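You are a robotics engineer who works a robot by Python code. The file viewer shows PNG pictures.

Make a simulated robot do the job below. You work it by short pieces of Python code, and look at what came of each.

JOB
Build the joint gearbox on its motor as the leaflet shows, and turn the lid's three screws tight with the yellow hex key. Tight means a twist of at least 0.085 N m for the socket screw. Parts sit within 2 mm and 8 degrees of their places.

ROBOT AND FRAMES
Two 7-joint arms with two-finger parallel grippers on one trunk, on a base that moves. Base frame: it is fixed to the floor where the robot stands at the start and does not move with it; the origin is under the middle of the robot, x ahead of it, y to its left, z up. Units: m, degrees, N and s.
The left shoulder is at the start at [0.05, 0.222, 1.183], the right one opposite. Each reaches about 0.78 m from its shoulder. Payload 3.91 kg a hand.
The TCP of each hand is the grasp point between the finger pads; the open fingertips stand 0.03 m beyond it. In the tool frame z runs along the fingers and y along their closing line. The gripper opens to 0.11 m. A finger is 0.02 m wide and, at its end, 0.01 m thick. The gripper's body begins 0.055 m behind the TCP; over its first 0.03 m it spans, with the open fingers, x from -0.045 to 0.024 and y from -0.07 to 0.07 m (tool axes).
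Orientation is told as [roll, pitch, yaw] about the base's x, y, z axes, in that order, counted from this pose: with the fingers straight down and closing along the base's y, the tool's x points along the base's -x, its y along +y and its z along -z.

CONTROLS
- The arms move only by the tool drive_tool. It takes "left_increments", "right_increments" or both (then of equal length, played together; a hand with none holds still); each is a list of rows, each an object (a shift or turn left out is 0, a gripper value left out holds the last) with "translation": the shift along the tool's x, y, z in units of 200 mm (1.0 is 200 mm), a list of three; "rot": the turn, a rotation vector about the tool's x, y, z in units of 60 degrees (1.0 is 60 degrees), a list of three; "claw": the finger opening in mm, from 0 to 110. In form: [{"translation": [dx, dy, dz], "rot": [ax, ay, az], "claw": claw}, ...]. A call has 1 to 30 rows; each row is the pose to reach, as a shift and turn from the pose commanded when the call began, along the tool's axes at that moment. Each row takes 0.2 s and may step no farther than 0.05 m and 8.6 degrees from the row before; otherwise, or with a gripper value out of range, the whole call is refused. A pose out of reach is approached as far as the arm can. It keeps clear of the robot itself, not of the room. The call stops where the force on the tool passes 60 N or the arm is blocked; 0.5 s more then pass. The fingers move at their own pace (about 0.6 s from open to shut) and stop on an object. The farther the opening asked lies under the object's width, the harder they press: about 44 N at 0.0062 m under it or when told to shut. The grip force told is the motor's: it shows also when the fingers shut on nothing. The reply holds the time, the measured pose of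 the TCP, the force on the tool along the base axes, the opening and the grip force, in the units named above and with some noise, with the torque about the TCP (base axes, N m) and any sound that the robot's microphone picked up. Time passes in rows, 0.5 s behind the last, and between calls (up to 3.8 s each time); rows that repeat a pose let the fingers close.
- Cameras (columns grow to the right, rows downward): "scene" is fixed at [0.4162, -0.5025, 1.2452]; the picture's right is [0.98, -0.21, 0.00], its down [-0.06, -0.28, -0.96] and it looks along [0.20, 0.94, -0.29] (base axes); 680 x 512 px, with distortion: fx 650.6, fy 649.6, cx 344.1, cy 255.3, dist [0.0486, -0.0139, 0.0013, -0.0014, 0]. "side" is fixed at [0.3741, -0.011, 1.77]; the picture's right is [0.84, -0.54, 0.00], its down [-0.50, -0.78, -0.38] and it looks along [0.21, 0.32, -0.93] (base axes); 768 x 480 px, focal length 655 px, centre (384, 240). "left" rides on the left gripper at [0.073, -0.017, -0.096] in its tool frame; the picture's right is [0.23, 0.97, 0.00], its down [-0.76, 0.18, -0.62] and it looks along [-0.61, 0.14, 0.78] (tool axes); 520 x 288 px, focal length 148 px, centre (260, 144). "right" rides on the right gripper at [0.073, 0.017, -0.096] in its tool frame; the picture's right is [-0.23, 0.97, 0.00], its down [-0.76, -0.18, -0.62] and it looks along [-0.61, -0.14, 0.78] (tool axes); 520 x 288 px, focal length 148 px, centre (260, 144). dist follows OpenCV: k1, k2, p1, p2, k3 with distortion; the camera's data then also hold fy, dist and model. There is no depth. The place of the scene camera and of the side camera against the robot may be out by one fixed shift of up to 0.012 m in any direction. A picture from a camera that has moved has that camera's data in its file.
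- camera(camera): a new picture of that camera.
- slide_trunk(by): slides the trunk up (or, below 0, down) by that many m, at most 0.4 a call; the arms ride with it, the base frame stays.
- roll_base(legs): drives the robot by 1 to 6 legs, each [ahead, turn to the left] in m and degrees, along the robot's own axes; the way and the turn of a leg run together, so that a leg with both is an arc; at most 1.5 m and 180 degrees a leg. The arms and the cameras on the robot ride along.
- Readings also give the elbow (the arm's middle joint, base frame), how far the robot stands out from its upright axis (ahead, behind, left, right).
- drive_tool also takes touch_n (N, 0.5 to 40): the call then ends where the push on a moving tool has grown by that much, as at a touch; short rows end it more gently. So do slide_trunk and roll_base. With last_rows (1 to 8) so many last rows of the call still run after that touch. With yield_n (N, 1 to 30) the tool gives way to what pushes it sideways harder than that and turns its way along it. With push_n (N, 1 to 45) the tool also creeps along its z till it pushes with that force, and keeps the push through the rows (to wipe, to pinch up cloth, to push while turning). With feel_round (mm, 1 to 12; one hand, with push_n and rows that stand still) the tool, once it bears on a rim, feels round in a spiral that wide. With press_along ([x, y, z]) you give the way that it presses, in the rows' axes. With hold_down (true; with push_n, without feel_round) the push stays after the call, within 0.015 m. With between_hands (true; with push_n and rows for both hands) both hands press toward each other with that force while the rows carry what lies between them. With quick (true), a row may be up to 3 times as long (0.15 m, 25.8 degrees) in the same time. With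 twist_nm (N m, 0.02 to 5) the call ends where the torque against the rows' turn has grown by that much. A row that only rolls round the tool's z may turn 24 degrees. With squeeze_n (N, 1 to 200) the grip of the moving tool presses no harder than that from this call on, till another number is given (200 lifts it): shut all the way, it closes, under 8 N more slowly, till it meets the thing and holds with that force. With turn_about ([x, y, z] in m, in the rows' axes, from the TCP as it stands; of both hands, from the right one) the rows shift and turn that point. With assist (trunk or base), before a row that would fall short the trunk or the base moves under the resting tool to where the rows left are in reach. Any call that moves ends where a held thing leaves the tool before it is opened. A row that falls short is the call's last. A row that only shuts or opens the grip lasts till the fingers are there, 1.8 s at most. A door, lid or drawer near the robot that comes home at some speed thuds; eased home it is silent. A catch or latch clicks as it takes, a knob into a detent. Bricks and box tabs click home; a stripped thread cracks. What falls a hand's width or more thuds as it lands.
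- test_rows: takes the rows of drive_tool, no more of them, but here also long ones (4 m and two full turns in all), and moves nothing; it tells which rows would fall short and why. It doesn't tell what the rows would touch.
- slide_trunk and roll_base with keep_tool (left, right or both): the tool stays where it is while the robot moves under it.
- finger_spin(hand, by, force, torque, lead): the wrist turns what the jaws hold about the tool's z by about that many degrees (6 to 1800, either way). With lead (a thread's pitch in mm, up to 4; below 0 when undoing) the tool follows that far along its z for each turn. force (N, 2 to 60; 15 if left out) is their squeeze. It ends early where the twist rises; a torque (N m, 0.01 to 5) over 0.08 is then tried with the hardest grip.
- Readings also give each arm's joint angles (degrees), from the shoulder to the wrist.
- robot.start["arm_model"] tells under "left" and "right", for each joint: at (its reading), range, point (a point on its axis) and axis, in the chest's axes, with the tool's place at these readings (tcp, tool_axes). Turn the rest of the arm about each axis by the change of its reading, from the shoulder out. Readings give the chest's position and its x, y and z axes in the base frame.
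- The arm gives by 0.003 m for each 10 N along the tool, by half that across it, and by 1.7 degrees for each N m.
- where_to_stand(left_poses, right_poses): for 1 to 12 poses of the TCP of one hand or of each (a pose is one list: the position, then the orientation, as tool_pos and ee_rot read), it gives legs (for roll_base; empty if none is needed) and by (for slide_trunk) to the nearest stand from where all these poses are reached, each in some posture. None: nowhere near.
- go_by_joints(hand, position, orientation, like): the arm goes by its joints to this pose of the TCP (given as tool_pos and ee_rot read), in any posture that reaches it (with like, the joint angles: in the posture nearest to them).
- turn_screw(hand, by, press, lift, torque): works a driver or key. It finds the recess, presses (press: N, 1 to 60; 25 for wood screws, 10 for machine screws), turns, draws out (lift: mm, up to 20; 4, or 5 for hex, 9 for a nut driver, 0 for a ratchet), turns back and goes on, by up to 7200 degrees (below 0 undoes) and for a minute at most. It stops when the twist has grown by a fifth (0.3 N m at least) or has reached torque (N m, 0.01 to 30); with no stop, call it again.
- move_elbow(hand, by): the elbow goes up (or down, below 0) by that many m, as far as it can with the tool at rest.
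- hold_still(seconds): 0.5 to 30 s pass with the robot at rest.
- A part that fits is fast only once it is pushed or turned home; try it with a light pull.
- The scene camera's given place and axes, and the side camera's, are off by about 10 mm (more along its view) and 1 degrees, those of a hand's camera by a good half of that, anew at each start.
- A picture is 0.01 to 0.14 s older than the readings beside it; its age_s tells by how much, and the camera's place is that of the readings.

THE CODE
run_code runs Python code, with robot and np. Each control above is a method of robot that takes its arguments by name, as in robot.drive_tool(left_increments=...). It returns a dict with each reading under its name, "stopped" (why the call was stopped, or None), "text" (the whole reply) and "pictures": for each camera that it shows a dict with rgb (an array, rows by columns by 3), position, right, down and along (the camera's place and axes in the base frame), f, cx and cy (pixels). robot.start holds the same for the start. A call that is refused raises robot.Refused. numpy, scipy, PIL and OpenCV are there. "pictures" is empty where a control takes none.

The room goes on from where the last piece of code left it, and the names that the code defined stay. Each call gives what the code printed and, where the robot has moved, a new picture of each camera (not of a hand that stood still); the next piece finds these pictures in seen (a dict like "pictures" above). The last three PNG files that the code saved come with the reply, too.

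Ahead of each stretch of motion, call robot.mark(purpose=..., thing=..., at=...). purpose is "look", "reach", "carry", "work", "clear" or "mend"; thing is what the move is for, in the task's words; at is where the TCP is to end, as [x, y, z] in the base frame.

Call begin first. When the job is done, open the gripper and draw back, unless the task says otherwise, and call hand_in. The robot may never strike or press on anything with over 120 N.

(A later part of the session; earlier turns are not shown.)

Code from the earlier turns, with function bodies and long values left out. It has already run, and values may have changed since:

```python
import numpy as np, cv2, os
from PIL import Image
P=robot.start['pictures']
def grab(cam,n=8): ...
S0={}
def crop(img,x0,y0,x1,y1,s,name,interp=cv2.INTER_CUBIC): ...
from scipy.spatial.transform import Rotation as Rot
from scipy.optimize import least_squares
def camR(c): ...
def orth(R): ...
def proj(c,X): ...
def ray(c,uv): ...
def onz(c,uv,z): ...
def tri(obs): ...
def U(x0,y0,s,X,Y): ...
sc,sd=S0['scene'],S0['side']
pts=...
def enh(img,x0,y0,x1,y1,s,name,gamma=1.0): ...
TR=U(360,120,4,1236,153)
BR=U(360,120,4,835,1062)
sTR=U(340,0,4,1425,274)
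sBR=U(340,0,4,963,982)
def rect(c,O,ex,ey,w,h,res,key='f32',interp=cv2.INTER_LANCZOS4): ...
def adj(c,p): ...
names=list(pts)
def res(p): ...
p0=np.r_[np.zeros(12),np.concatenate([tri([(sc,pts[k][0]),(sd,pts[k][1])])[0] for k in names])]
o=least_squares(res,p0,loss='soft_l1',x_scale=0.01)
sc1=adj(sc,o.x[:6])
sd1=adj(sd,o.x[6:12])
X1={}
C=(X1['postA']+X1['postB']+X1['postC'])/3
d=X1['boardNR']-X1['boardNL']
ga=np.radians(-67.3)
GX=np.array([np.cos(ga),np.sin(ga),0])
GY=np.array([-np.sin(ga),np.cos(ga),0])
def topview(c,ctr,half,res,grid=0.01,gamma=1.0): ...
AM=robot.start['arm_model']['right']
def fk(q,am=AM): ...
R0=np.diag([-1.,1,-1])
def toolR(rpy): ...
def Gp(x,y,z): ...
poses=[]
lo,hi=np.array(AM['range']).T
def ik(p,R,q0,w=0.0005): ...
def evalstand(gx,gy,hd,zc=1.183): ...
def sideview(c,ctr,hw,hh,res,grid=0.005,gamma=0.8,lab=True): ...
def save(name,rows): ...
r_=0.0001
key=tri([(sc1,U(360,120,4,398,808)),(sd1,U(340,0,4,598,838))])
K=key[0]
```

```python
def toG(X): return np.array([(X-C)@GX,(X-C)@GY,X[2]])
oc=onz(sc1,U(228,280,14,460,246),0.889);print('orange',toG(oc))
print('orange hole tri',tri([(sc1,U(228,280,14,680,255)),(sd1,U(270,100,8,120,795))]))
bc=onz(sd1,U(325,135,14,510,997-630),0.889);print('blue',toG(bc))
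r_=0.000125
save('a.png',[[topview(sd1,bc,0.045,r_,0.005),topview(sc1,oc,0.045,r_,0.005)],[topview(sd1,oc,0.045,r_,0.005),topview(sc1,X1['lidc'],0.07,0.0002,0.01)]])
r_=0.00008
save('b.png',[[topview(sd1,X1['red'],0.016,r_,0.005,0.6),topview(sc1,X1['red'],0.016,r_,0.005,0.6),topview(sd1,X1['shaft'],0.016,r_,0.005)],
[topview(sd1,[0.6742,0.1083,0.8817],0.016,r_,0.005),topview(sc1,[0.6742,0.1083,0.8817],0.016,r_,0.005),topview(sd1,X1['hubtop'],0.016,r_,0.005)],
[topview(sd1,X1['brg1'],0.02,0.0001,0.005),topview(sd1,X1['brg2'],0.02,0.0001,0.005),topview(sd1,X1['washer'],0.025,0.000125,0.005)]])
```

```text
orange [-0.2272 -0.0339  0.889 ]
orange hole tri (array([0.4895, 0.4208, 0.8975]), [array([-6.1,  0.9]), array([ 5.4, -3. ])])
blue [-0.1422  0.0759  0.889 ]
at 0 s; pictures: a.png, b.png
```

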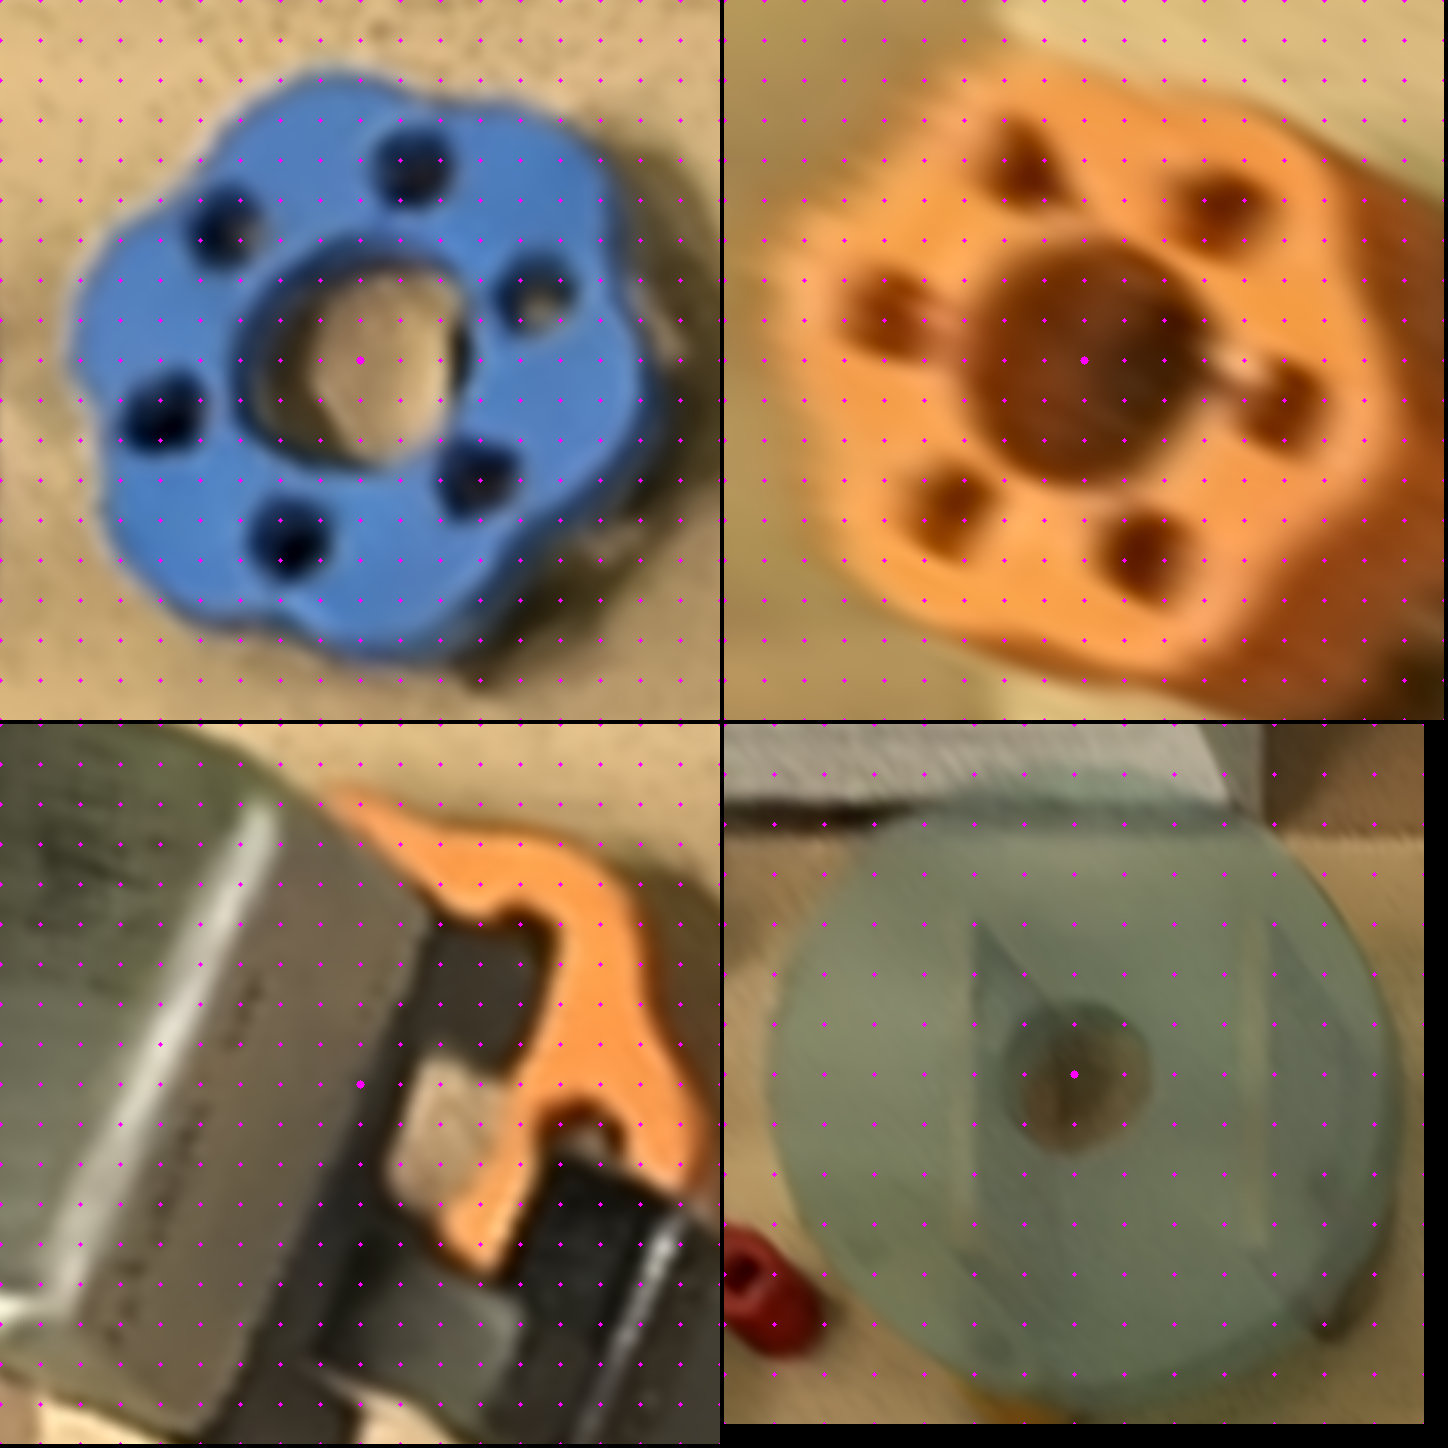

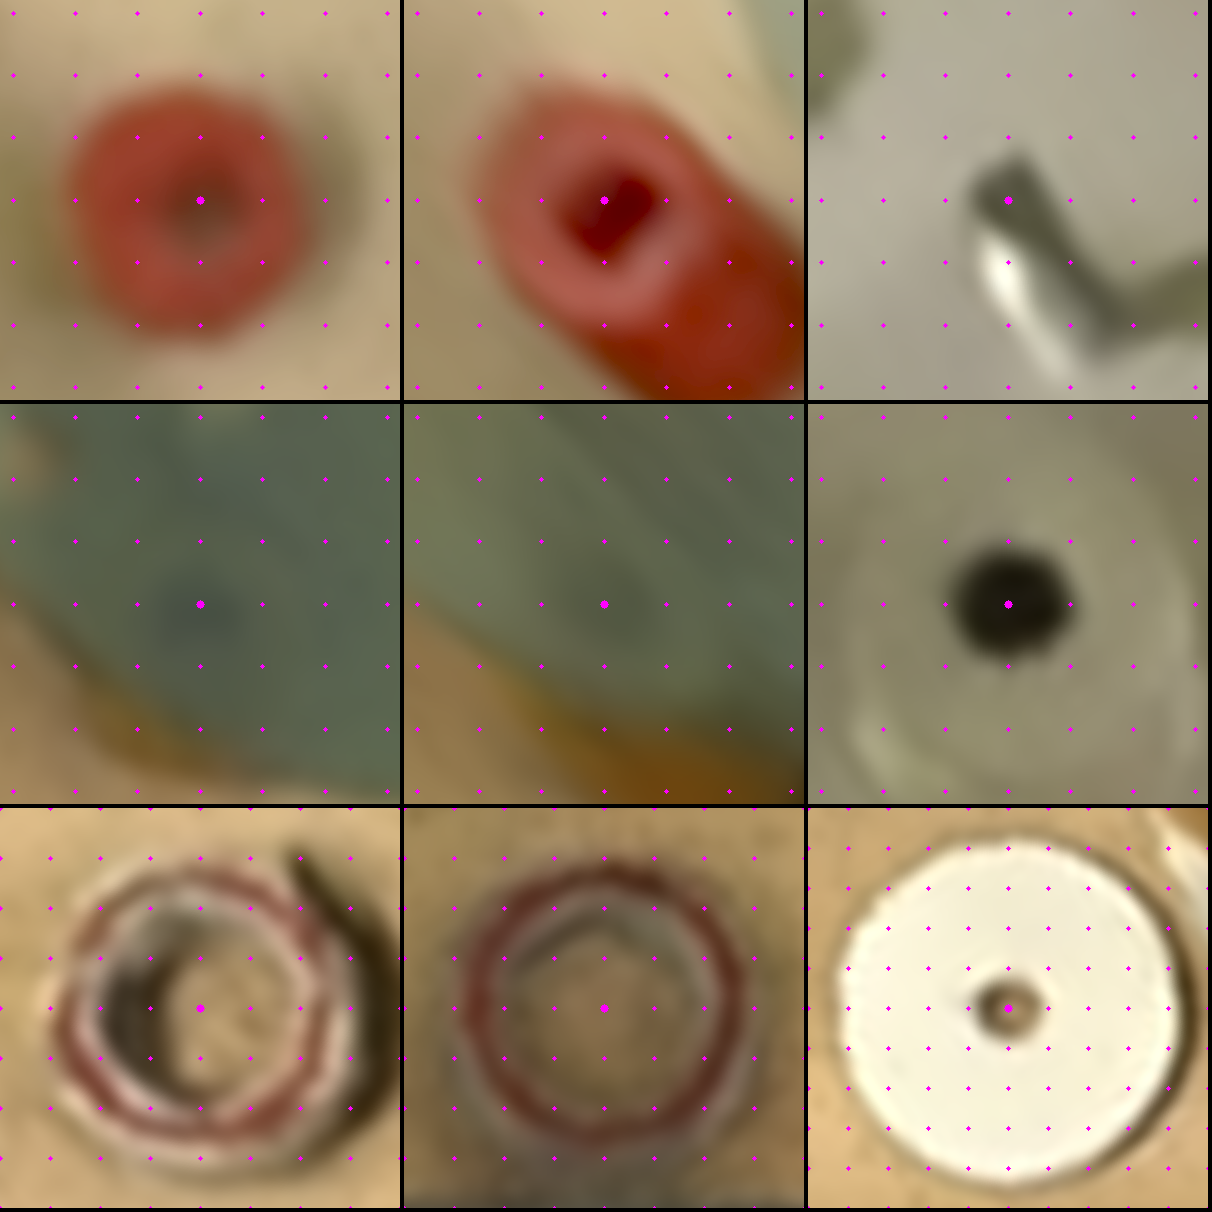

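```python
Image.fromarray(enh(S0['right']['f32'],380,20,520,135,10,None,0.75)).save('a.png')
Image.fromarray(enh(S0['left']['f32'],190,75,335,165,9,None,0.85)).save('b.png')
Image.fromarray(enh(S0['right']['f32'],270,85,365,175,12,None,0.85)).save('c.png')
```

```text
at 0 s; pictures: a.png, b.png, c.png
```

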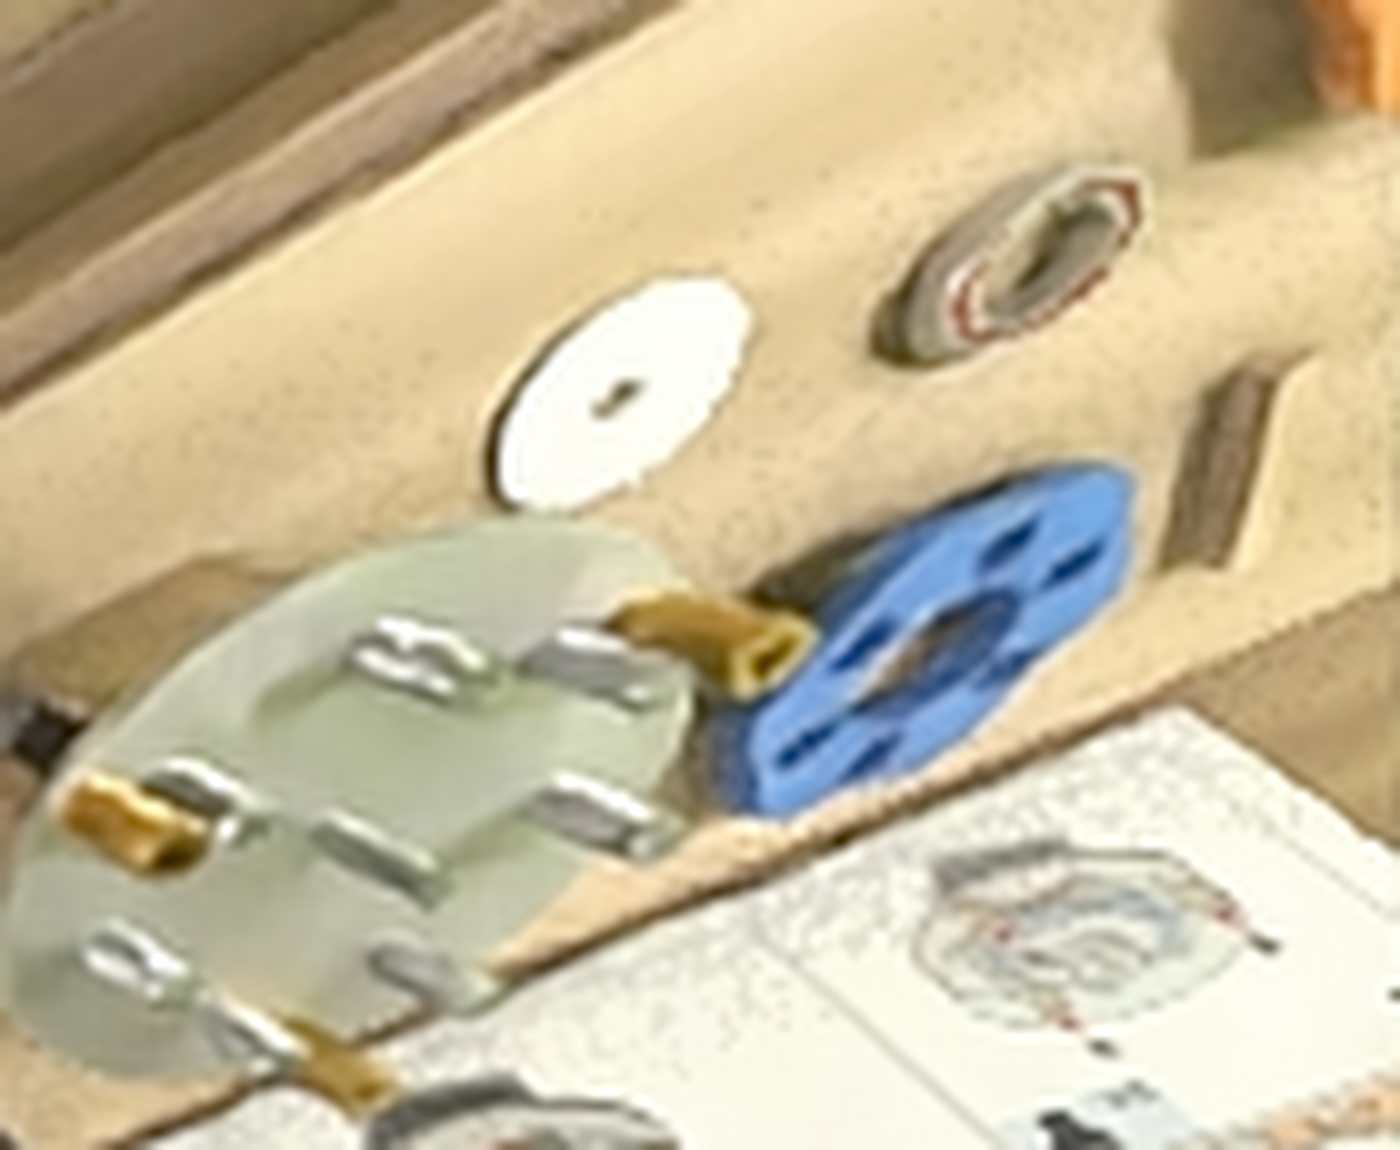

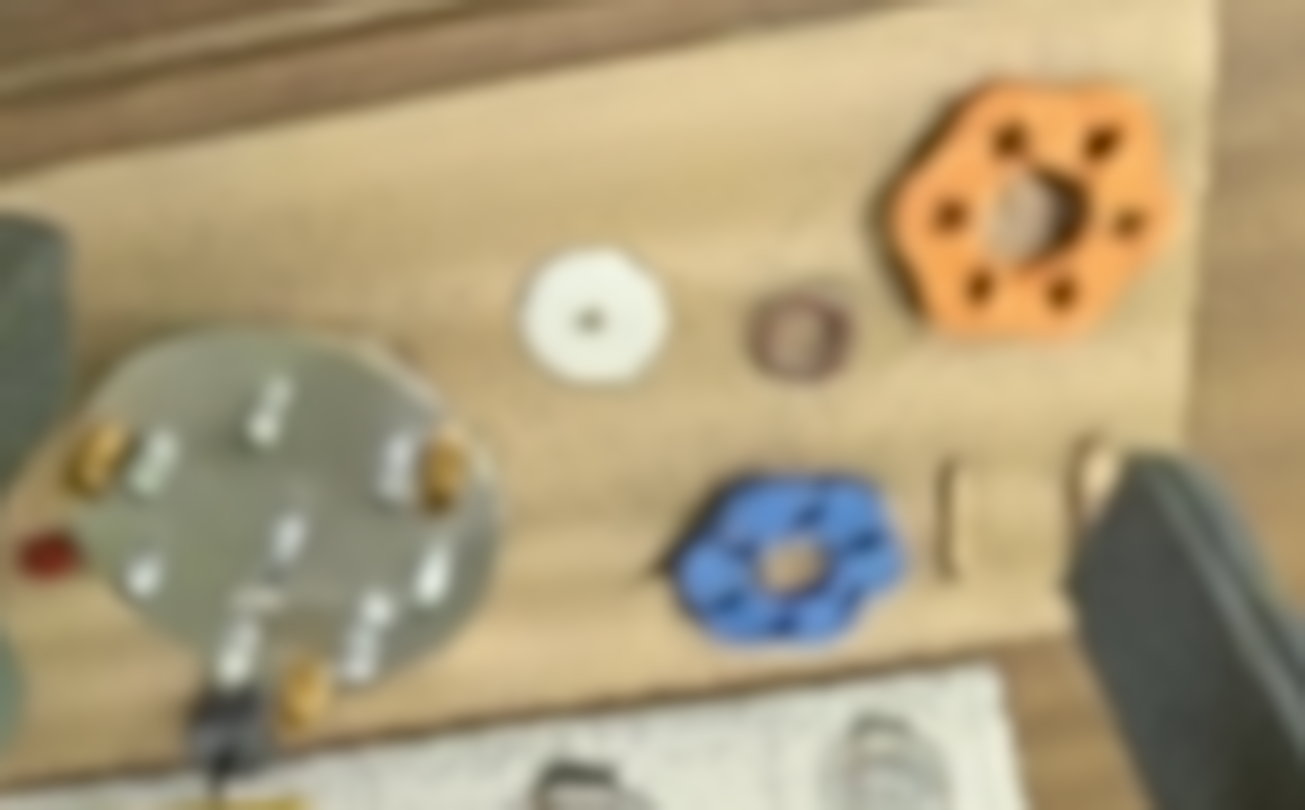

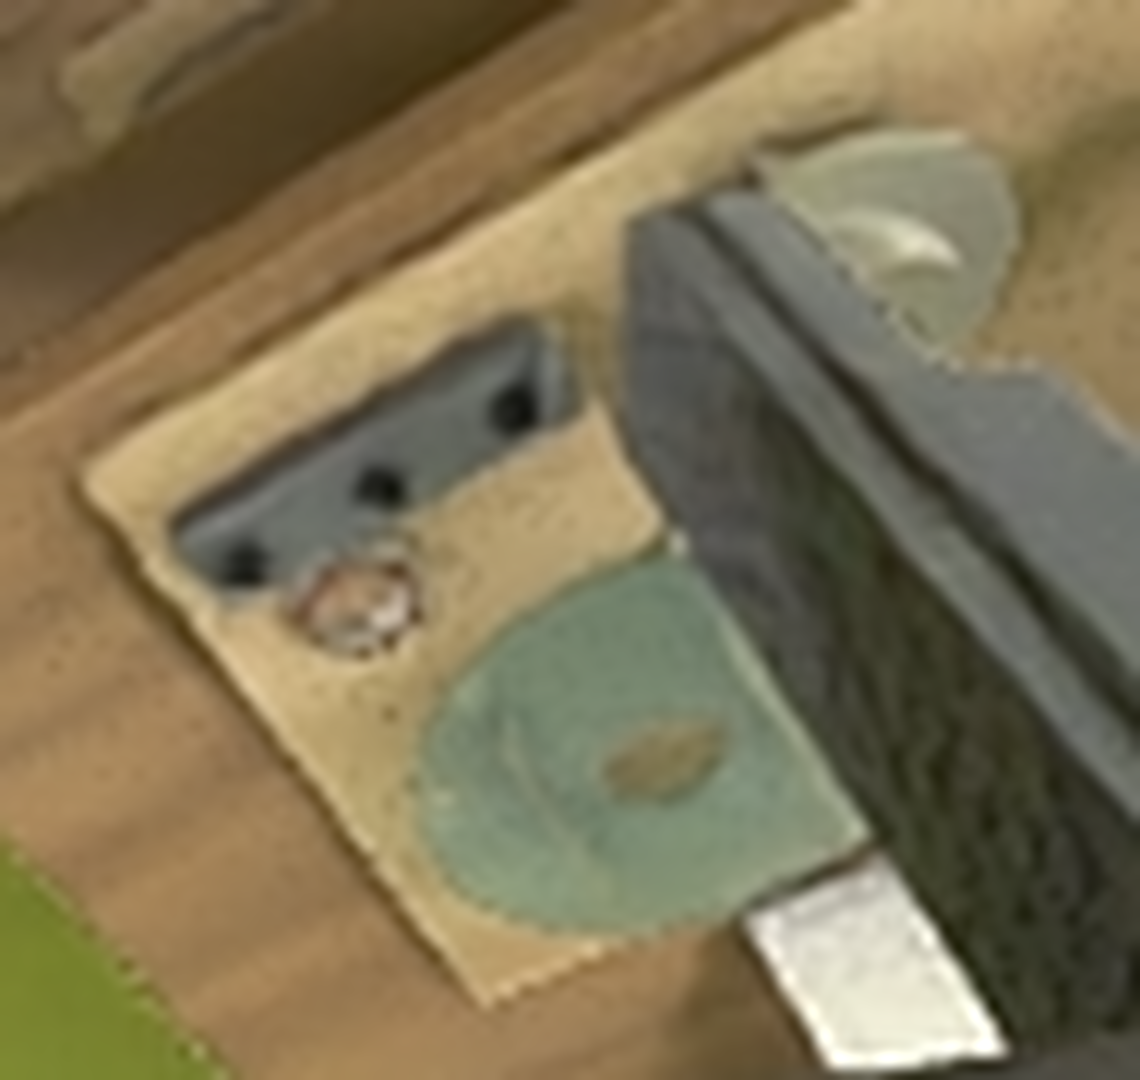

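```python
ps=[]
for i in range(6):
    d=robot.camera(camera='right')['pictures']['right'];ps.append(np.r_[d['position'],d['right'],d['along']])
print(np.array(ps))
print(robot.start['right_tool_pos'],robot.start['right_ee_rot'])
d=P['right'];Rt=toolR(robot.start['right_ee_rot']);print(Rt.T@(d['position']-np.array(robot.start['right_tool_pos'])),'\n',camR(d)@Rt)
print([m for m in dir(robot) if not m.startswith('_')])
print(open('now.json').read()[:600]); print(os.listdir('pics')[:10])
import time
```

```text
[[ 0.3916 -0.0231  1.2323  0.2268  0.974   0.0003  0.6064 -0.1409 -0.7826]
 [ 0.3916 -0.0231  1.2323  0.2268  0.974   0.0003  0.6064 -0.1409 -0.7826]
 [ 0.3916 -0.0231  1.2323  0.2268  0.974   0.0003  0.6064 -0.1409 -0.7826]
 [ 0.3916 -0.0231  1.2323  0.2268  0.974   0.0003  0.6064 -0.1409 -0.7826]
 [ 0.3916 -0.0231  1.2323  0.2268  0.974   0.0003  0.6064 -0.1409 -0.7826]
 [ 0.3916 -0.0231  1.2323  0.2268  0.974   0.0003  0.6064 -0.1409 -0.7826]]
[0.4645, -0.038, 1.1353] [0.0, 0.0, 0.0]
[ 0.0729  0.0149 -0.097 ] 
 [[-0.2268  0.974  -0.0003]
 [-0.7621 -0.1777 -0.6225]
 [-0.6064 -0.1409  0.7826]]
['Refused', 'start']
{"scene": "pics/053_scene", "right": "pics/053_right", "left": "pics/053_left", "side": "pics/053_side"}
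['001_scene.png', '015_scene.json', '020_scene.png', '053_scene.png', '025_side.png', '032_left.json', '001_right.png', '056_right.png', '043_right.json', '056_right.json']
at 0 s; pictures: none, as the robot has not moved
```

```python
LOG=[]
def show(r,keys=('time_s','right_tool_pos','right_ee_rot','right_force','right_torque','right_width','right_grasp_force','right_joint angles')):
    print(r['stopped'],'|',' '.join('%s=%s'%(k.replace('right_',''),r.get(k)) for k in keys))
    ex=[l for l in r['text'].split('\n') if not l.startswith(('left_','right_','time_s','trunk travel','robot x','stands out','chest'))]
    if ex: print('   ',ex)
robot.mark(purpose='reach',thing='brass cam',at=[0.555,0.395,1.135])
r=robot.roll_base(legs=[[0,70],[0.12,0],[0.134,-42]]);LOG.append(r)
print(r['text'])
```

```text
time_s: 6.5
left_tool_pos: [0.3677, 0.6914, 1.1547]
left_ee_rot: [0.0, 0.1, 26.1]
left_force: [-0.1, 0.2, -0.2]
left_torque: [-0.01, 0.03, 0.0]
left_width: 0.1098
left_grasp_force: 0.0
left_joint angles: [-26.9, 130.4, 32.9, 96.3, 125.1, -85.6, 25.8]
left_elbow: [0.0791, 0.6733, 1.3553]
right_tool_pos: [0.5681, 0.3779, 1.1361]
right_ee_rot: [-0.1, 0.0, 26.2]
right_force: [0.4, -0.6, 1.1]
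right_torque: [0.0, 0.04, 0.03]
right_width: 0.1099
right_grasp_force: 0.2
right_joint angles: [99.3, 15.4, -75.7, 80.1, -83.7, 107.9, -113.2]
right_elbow: [0.5608, 0.105, 1.237]
trunk travel left (down, up): [-0.425, 0.057]
robot x, y, heading: [0.1347, 0.2077, 26.1]
stands out: [0.509, 0.293, 0.515, 0.35]
chest position: [0.1358, 0.2088, 1.1838]
chest axes: [[0.8972, 0.4415, -0.0003], [-0.4415, 0.8972, 0.0001], [0.0003, 0.0, 1.0]]
at 6 s; pictures: scene, right, left, side
```

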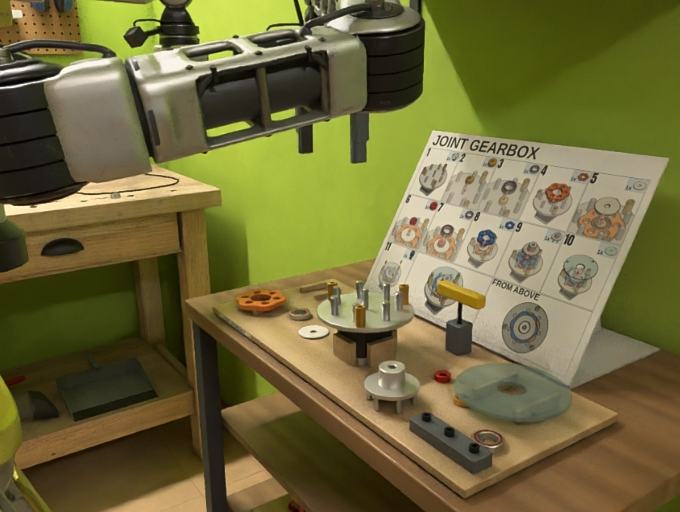

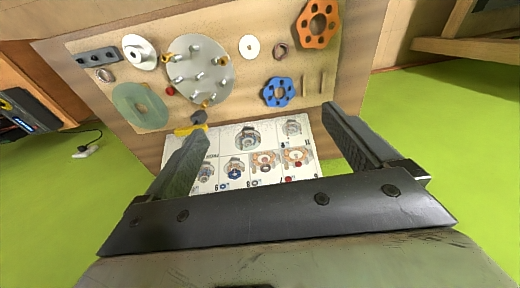

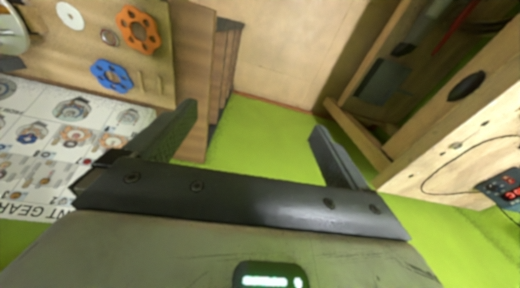

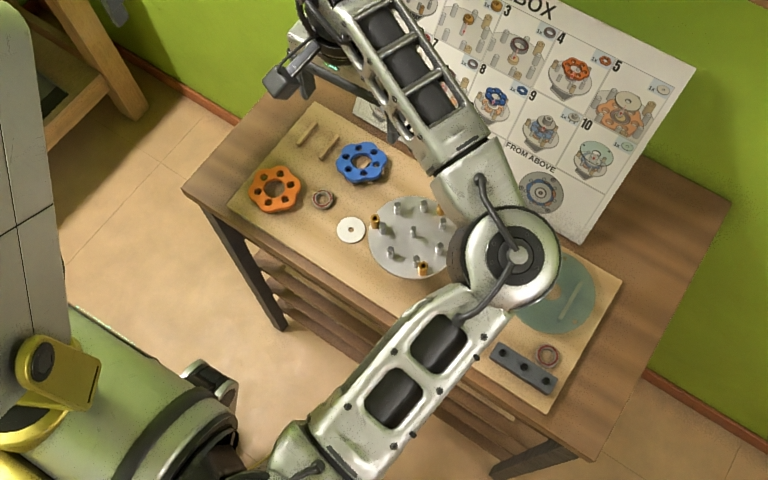

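```python
V={}
def snap(name,cams=('right','scene','side'),n=6,rd=None):
    V[name]={c:grab(c,n)[0] for c in cams}; V[name]['r']=rd if rd is not None else LOG[-1]
    return V[name]
v=snap('stand')
d=v['right'];print(d['position'],camR(d)); print(seen['right']['position'])
Rt=toolR(r['right_ee_rot']);print(Rt.T@(d['position']-np.array(r['right_tool_pos'])),'\n',camR(d)@Rt)
Image.fromarray(enh(d['f32'],60,20,240,145,8,None,0.85)).save('a.png')
Image.fromarray(enh(d['f32'],225,0,355,125,10,None,0.85)).save('b.png')
Image.fromarray(enh(v['scene']['f32'],280,90,390,180,10,None,0.7)).save('c.png')
```

```text
[0.4962 0.3594 1.2311] [[-0.2251  0.9744 -0.0008]
 [ 0.7616  0.1764  0.6236]
 [ 0.6078  0.1398 -0.7817]]
[0.4962 0.3594 1.2311]
[ 0.0727  0.015  -0.095 ] 
 [[-0.2282  0.9737 -0.0009]
 [-0.7612 -0.1791 -0.6233]
 [-0.6071 -0.1415  0.7819]]
at 6 s; pictures: a.png, b.png, c.png
```

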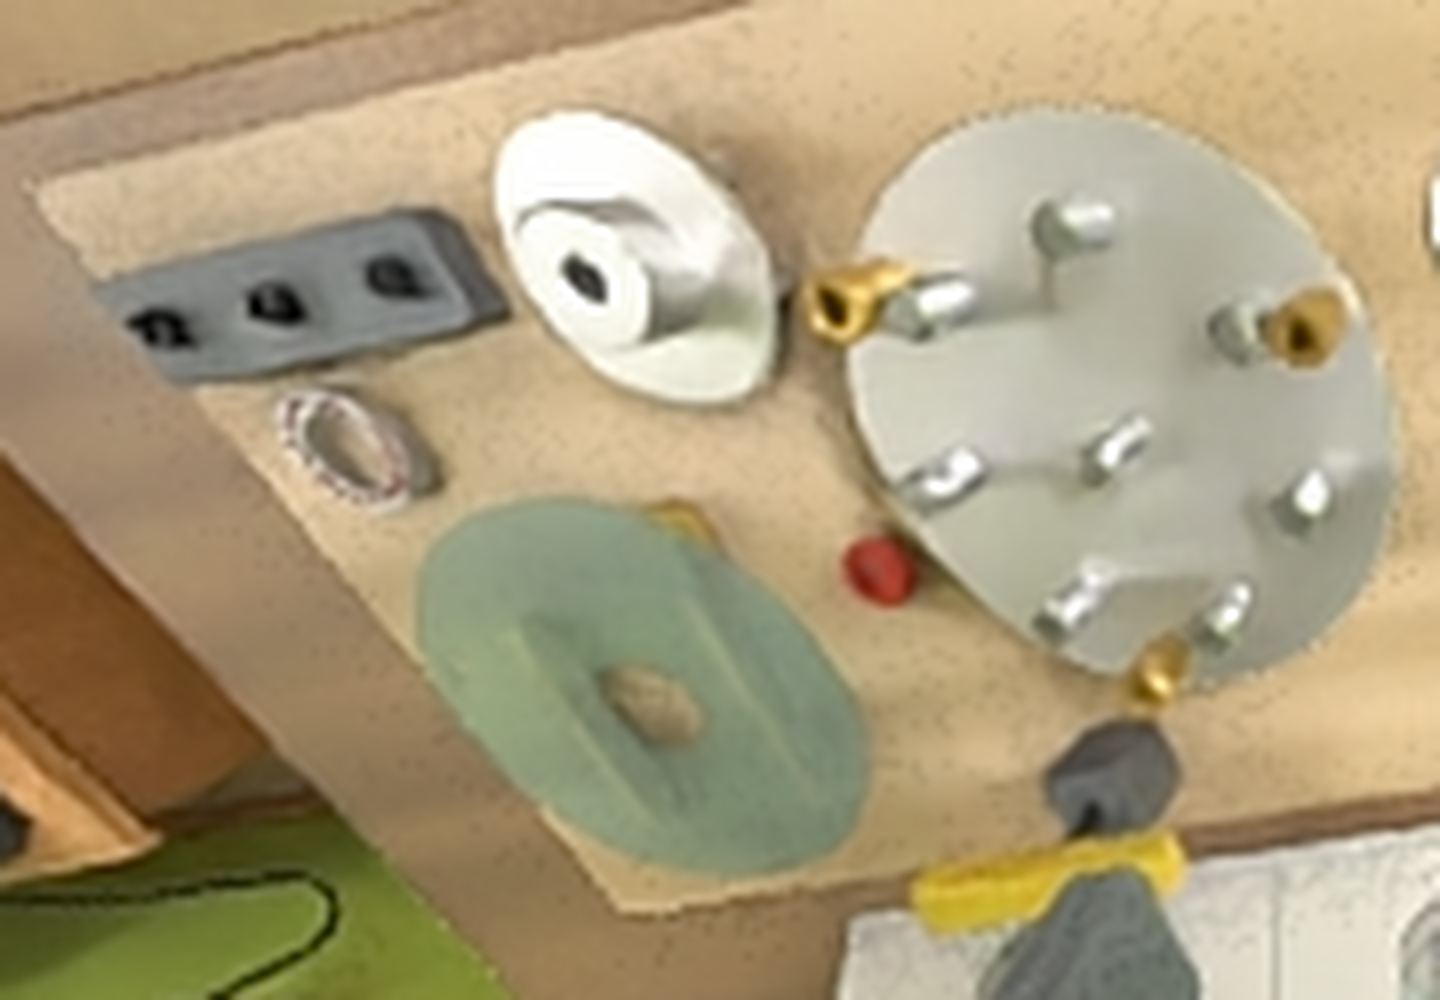

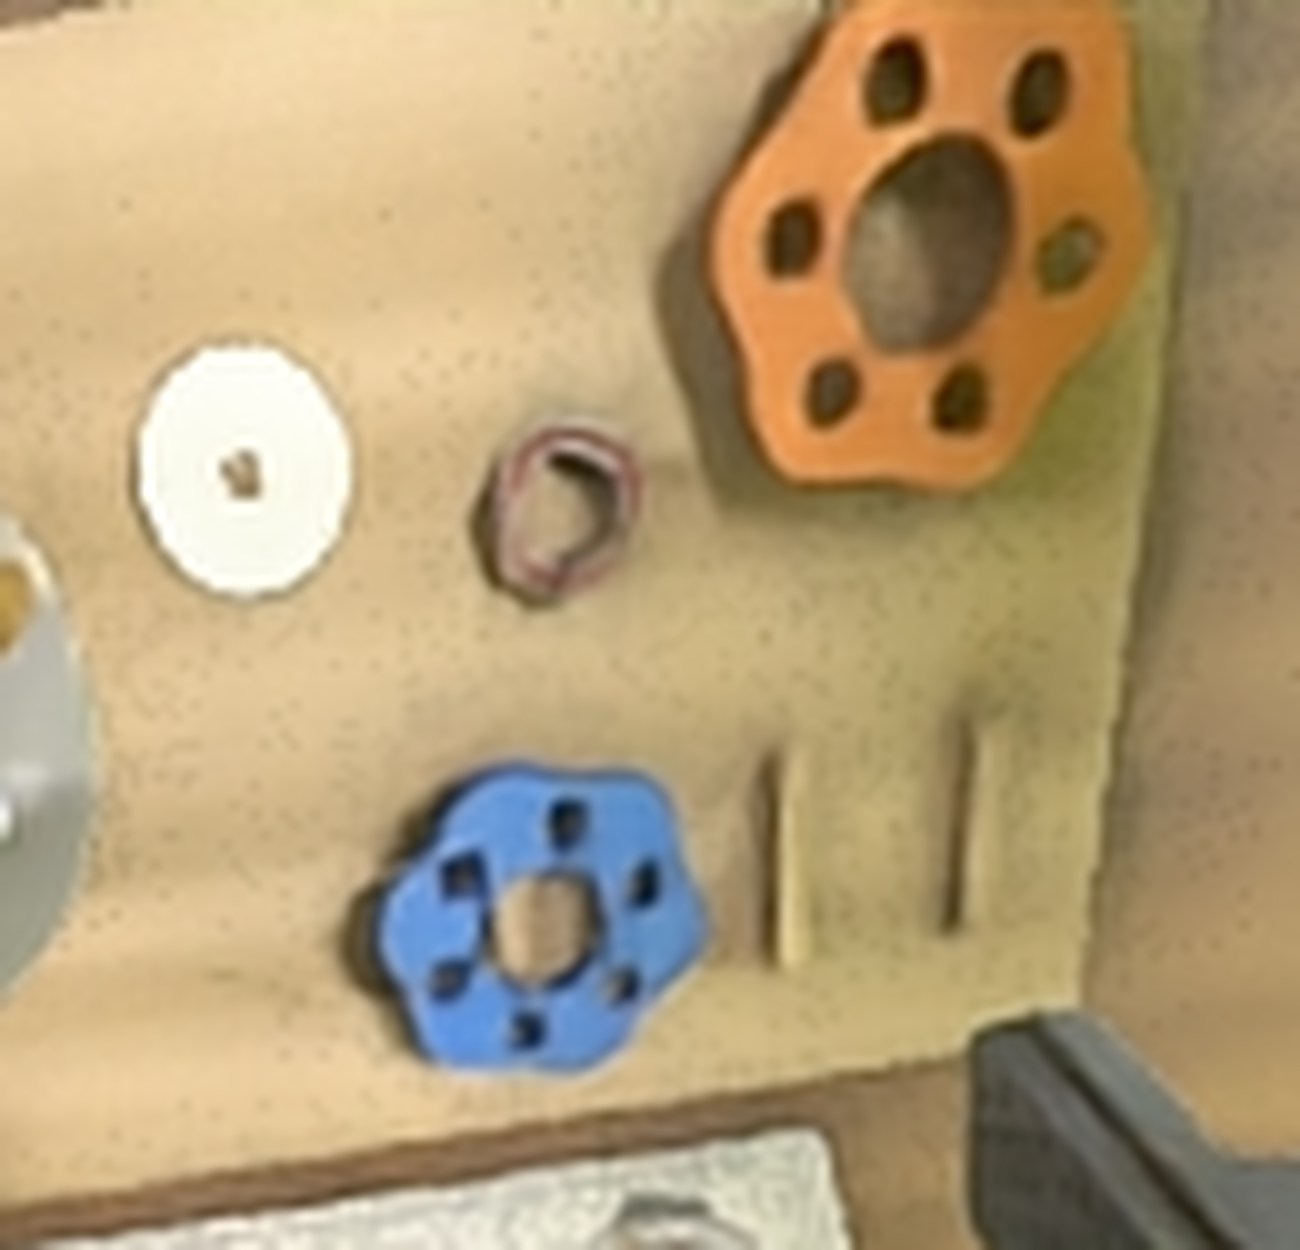

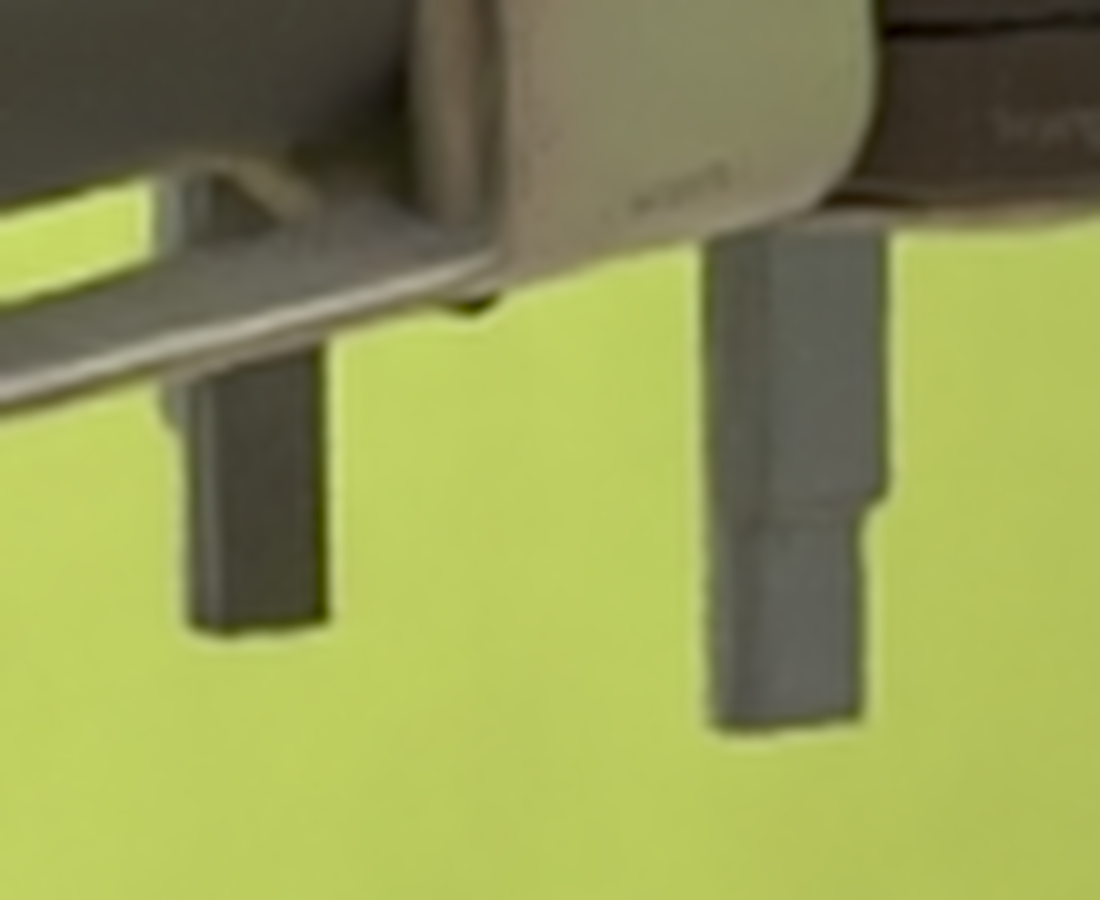

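```python
A=[]
for i in range(6):
    r=robot.hold_still(seconds=0.5);d=robot.camera(camera='right')['pictures']['right']
    A.append(np.r_[r['right_tool_pos'],r['right_ee_rot'],d['position'],d['along'],r['chest position'],r['robot x, y, heading']])
    print(r['right_joint angles'],r['right_force'],r['right_torque'],r['time_s'])
A=np.array(A);print(A);print(A.mean(0));print(A.std(0,ddof=1))
print(r['text'])
```

```text
[99.3, 15.4, -75.7, 80.1, -83.7, 107.9, -113.2] [-0.1, -0.2, -0.2] [-0.01, 0.0, -0.01] 7.0
[99.3, 15.4, -75.7, 80.1, -83.7, 107.9, -113.2] [-0.4, -0.1, 0.5] [-0.01, 0.01, 0.01] 7.5
[99.3, 15.4, -75.7, 80.1, -83.7, 107.9, -113.2] [0.0, 0.5, -0.3] [0.0, 0.0, 0.0] 8.0
[99.3, 15.4, -75.7, 80.1, -83.7, 107.9, -113.2] [0.2, -0.3, -0.3] [0.0, -0.01, 0.0] 8.5
[99.3, 15.4, -75.7, 80.1, -83.7, 107.9, -113.2] [0.3, -1.0, 1.2] [0.0, -0.02, 0.03] 9.0
[99.3, 15.4, -75.7, 80.1, -83.7, 107.9, -113.2] [-0.2, -0.3, 0.8] [0.0, -0.01, 0.0] 9.5
[[ 0.568   0.3779  1.1363 -0.1     0.     26.2     0.4961  0.3594  1.2312  0.608   0.1398 -0.7815  0.1356  0.2089  1.1838  0.1348  0.2078 26.1   ]
 [ 0.5681  0.3778  1.1363 -0.1     0.     26.2     0.4961  0.3593  1.2312  0.608   0.1397 -0.7815  0.1356  0.2089  1.1838  0.1348  0.2078 26.1   ]
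 [ 0.5681  0.3778  1.1363 -0.1     0.     26.2     0.4962  0.3593  1.2312  0.608   0.1397 -0.7815  0.1356  0.2089  1.1838  0.1348  0.2078 26.1   ]
 [ 0.5681  0.3778  1.1363 -0.1     0.     26.2     0.4962  0.3593  1.2312  0.608   0.1397 -0.7815  0.1356  0.2089  1.1838  0.1348  0.2078 26.1   ]
 [ 0.5681  0.3778  1.1363 -0.1     0.     26.2     0.4961  0.3593  1.2312  0.608   0.1397 -0.7815  0.1356  0.2089  1.1838  0.1348  0.2078 26.1   ]
 [ 0.5681  0.3778  1.1363 -0.1     0.     26.2     0.4961  0.3593  1.2312  0.608   0.1397 -0.7815  0.1356  0.2089  1.1838  0.1348  0.2078 26.1   ]]
[ 0.5681  0.3778  1.1363 -0.1     0.     26.2     0.4961  0.3593  1.2312  0.608   0.1397 -0.7815  0.1356  0.2089  1.1838  0.1348  0.2078 26.1   ]
[0.     0.     0.     0.     0.     0.     0.0001 0.     0.     0.     0.     0.     0.     0.     0.     0.     0.     0.    ]
time_s: 9.5
left_tool_pos: [0.3677, 0.6914, 1.1547]
left_ee_rot: [0.0, 0.1, 26.1]
left_force: [-1.1, 0.3, 0.3]
left_mean force: [-0.46, -0.06, 0.05]
left_torque: [-0.03, -0.01, 0.02]
left_width: 0.1098
left_grasp_force: 0.0
left_joint angles: [-27.0, 130.5, 32.9, 96.3, 125.1, -85.6, 25.8]
left_elbow: [0.0791, 0.6733, 1.3553]
right_tool_pos: [0.5681, 0.3778, 1.1363]
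right_ee_rot: [-0.1, 0.0, 26.2]
right_force: [-0.2, -0.3, 0.8]
right_mean force: [-0.01, -0.03, -0.61]
right_torque: [0.0, -0.01, 0.0]
right_width: 0.1099
right_grasp_force: 0.1
right_joint angles: [99.3, 15.4, -75.7, 80.1, -83.7, 107.9, -113.2]
right_elbow: [0.5602, 0.1028, 1.2346]
trunk travel left (down, up): [-0.425, 0.057]
robot x, y, heading: [0.1348, 0.2078, 26.1]
stands out: [0.508, 0.293, 0.515, 0.35]
chest position: [0.1356, 0.2089, 1.1838]
chest axes: [[0.8974, 0.4413, 0.0], [-0.4413, 0.8974, 0.0], [0.0, 0.0, 1.0]]
at 10 s; pictures: scene, side
```

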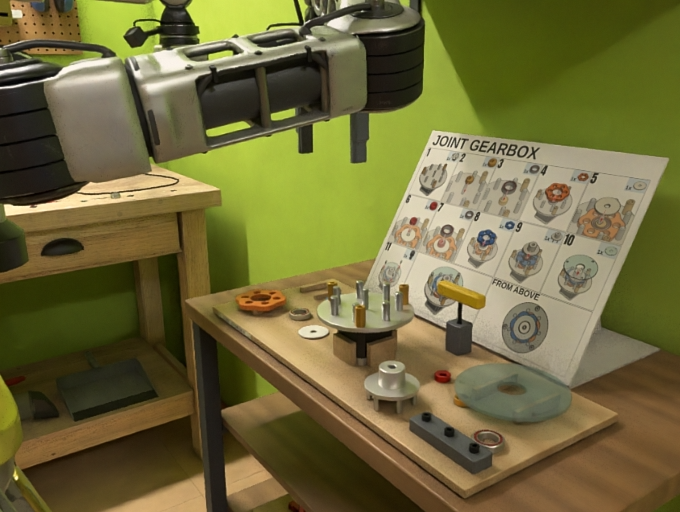

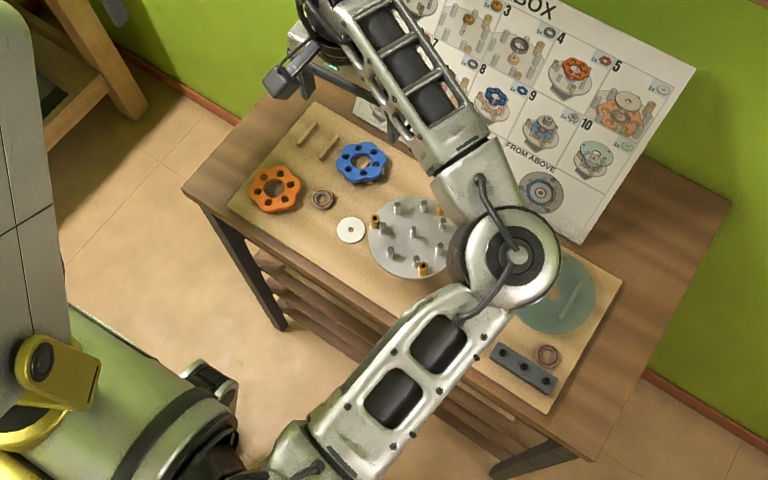

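```python
LOG.append(r)
MP=np.array([0.0728,0.015,-0.096]);MR=orth(np.array([[-0.2275,0.9738,0],[-0.7617,-0.178,-0.6229],[-0.6067,-0.1414,0.7822]]))
def pose(r): return np.array(r['right_tool_pos']),toolR(r['right_ee_rot'])
def handcam(p,R,m=np.zeros(6),base=None):
    d=dict(base) if base else {'f':147.9,'cx':260.,'cy':144.}
    d['position']=p+R@(MP+m[:3]);A=MR@Rot.from_rotvec(m[3:6]).as_matrix().T@R.T
    d['right'],d['down'],d['along']=A;return d
def fingerlines(w,t=0.009):
    L=[]
    for s in (-1,1):
        a,b=s*w/2,s*(w/2+t)
        L.append([[-.01,a,.03],[.01,a,.03],[.01,b,.03],[-.01,b,.03],[-.01,a,.03]])
        for x in (-.01,.01):
            for y in (a,b): L.append([[x,y,.03],[x,y,.002]])
    return [np.array(l) for l in L]
def overlay(c,curves,box,s,gamma=0.85,col=(255,0,255),pts=None):
    x0,y0,x1,y1=[int(round(b)) for b in box];H,W=c['rgb'].shape[:2];x0=max(x0,0);y0=max(y0,0);x1=min(x1,W);y1=min(y1,H)
    im=enh(c.get('f32',c['rgb']),x0,y0,x1,y1,s,None,gamma).copy()
    for cu in curves:
        uv=(proj(c,cu)-[x0,y0]+.5)*s-.5
        if len(uv)==1: cv2.drawMarker(im,tuple(np.round(uv[0]).astype(int).tolist()),col,0,9,1)
        else: cv2.polylines(im,[np.round(uv*16).astype(np.int32)],False,col,1,cv2.LINE_AA,4)
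    if pts is not None:
        for q in (np.array(pts)-[x0,y0]+.5)*s-.5: cv2.circle(im,tuple(np.round(q).astype(int).tolist()),2,(0,255,255),-1)
    return im
p,R=pose(r);hc=handcam(p,R,base=V['stand']['right'])
FL=[p+l@R.T for l in fingerlines(0.11)]
p0_,R0_=pose(robot.start);FL0=[p0_+l@R0_.T for l in fingerlines(0.11)]
def withimg(c,src): d=dict(c);d['rgb']=src['rgb'];d['f32']=src['f32'];return d
save('a.png',[[overlay(hc,FL,(165,115,225,175),12,0.6),overlay(hc,FL,(305,90,365,150),12,0.6)],[overlay(handcam(p0_,R0_,base=S0['right']),FL0,(165,115,225,175),12,0.6),overlay(handcam(p0_,R0_,base=S0['right']),FL0,(305,90,365,150),12,0.6)]])
save('b.png',[[overlay(withimg(sc1,V['stand']['scene']),FL,(285,120,385,175),10,0.7)],[overlay(sc1,FL0,(250,195,350,285),10,0.7)]])
save('c.png',[[overlay(withimg(sd1,V['stand']['side']),FL,(340,70,440,170),10,0.7)]])
```

```text
at 10 s; pictures: a.png, b.png, c.png
```

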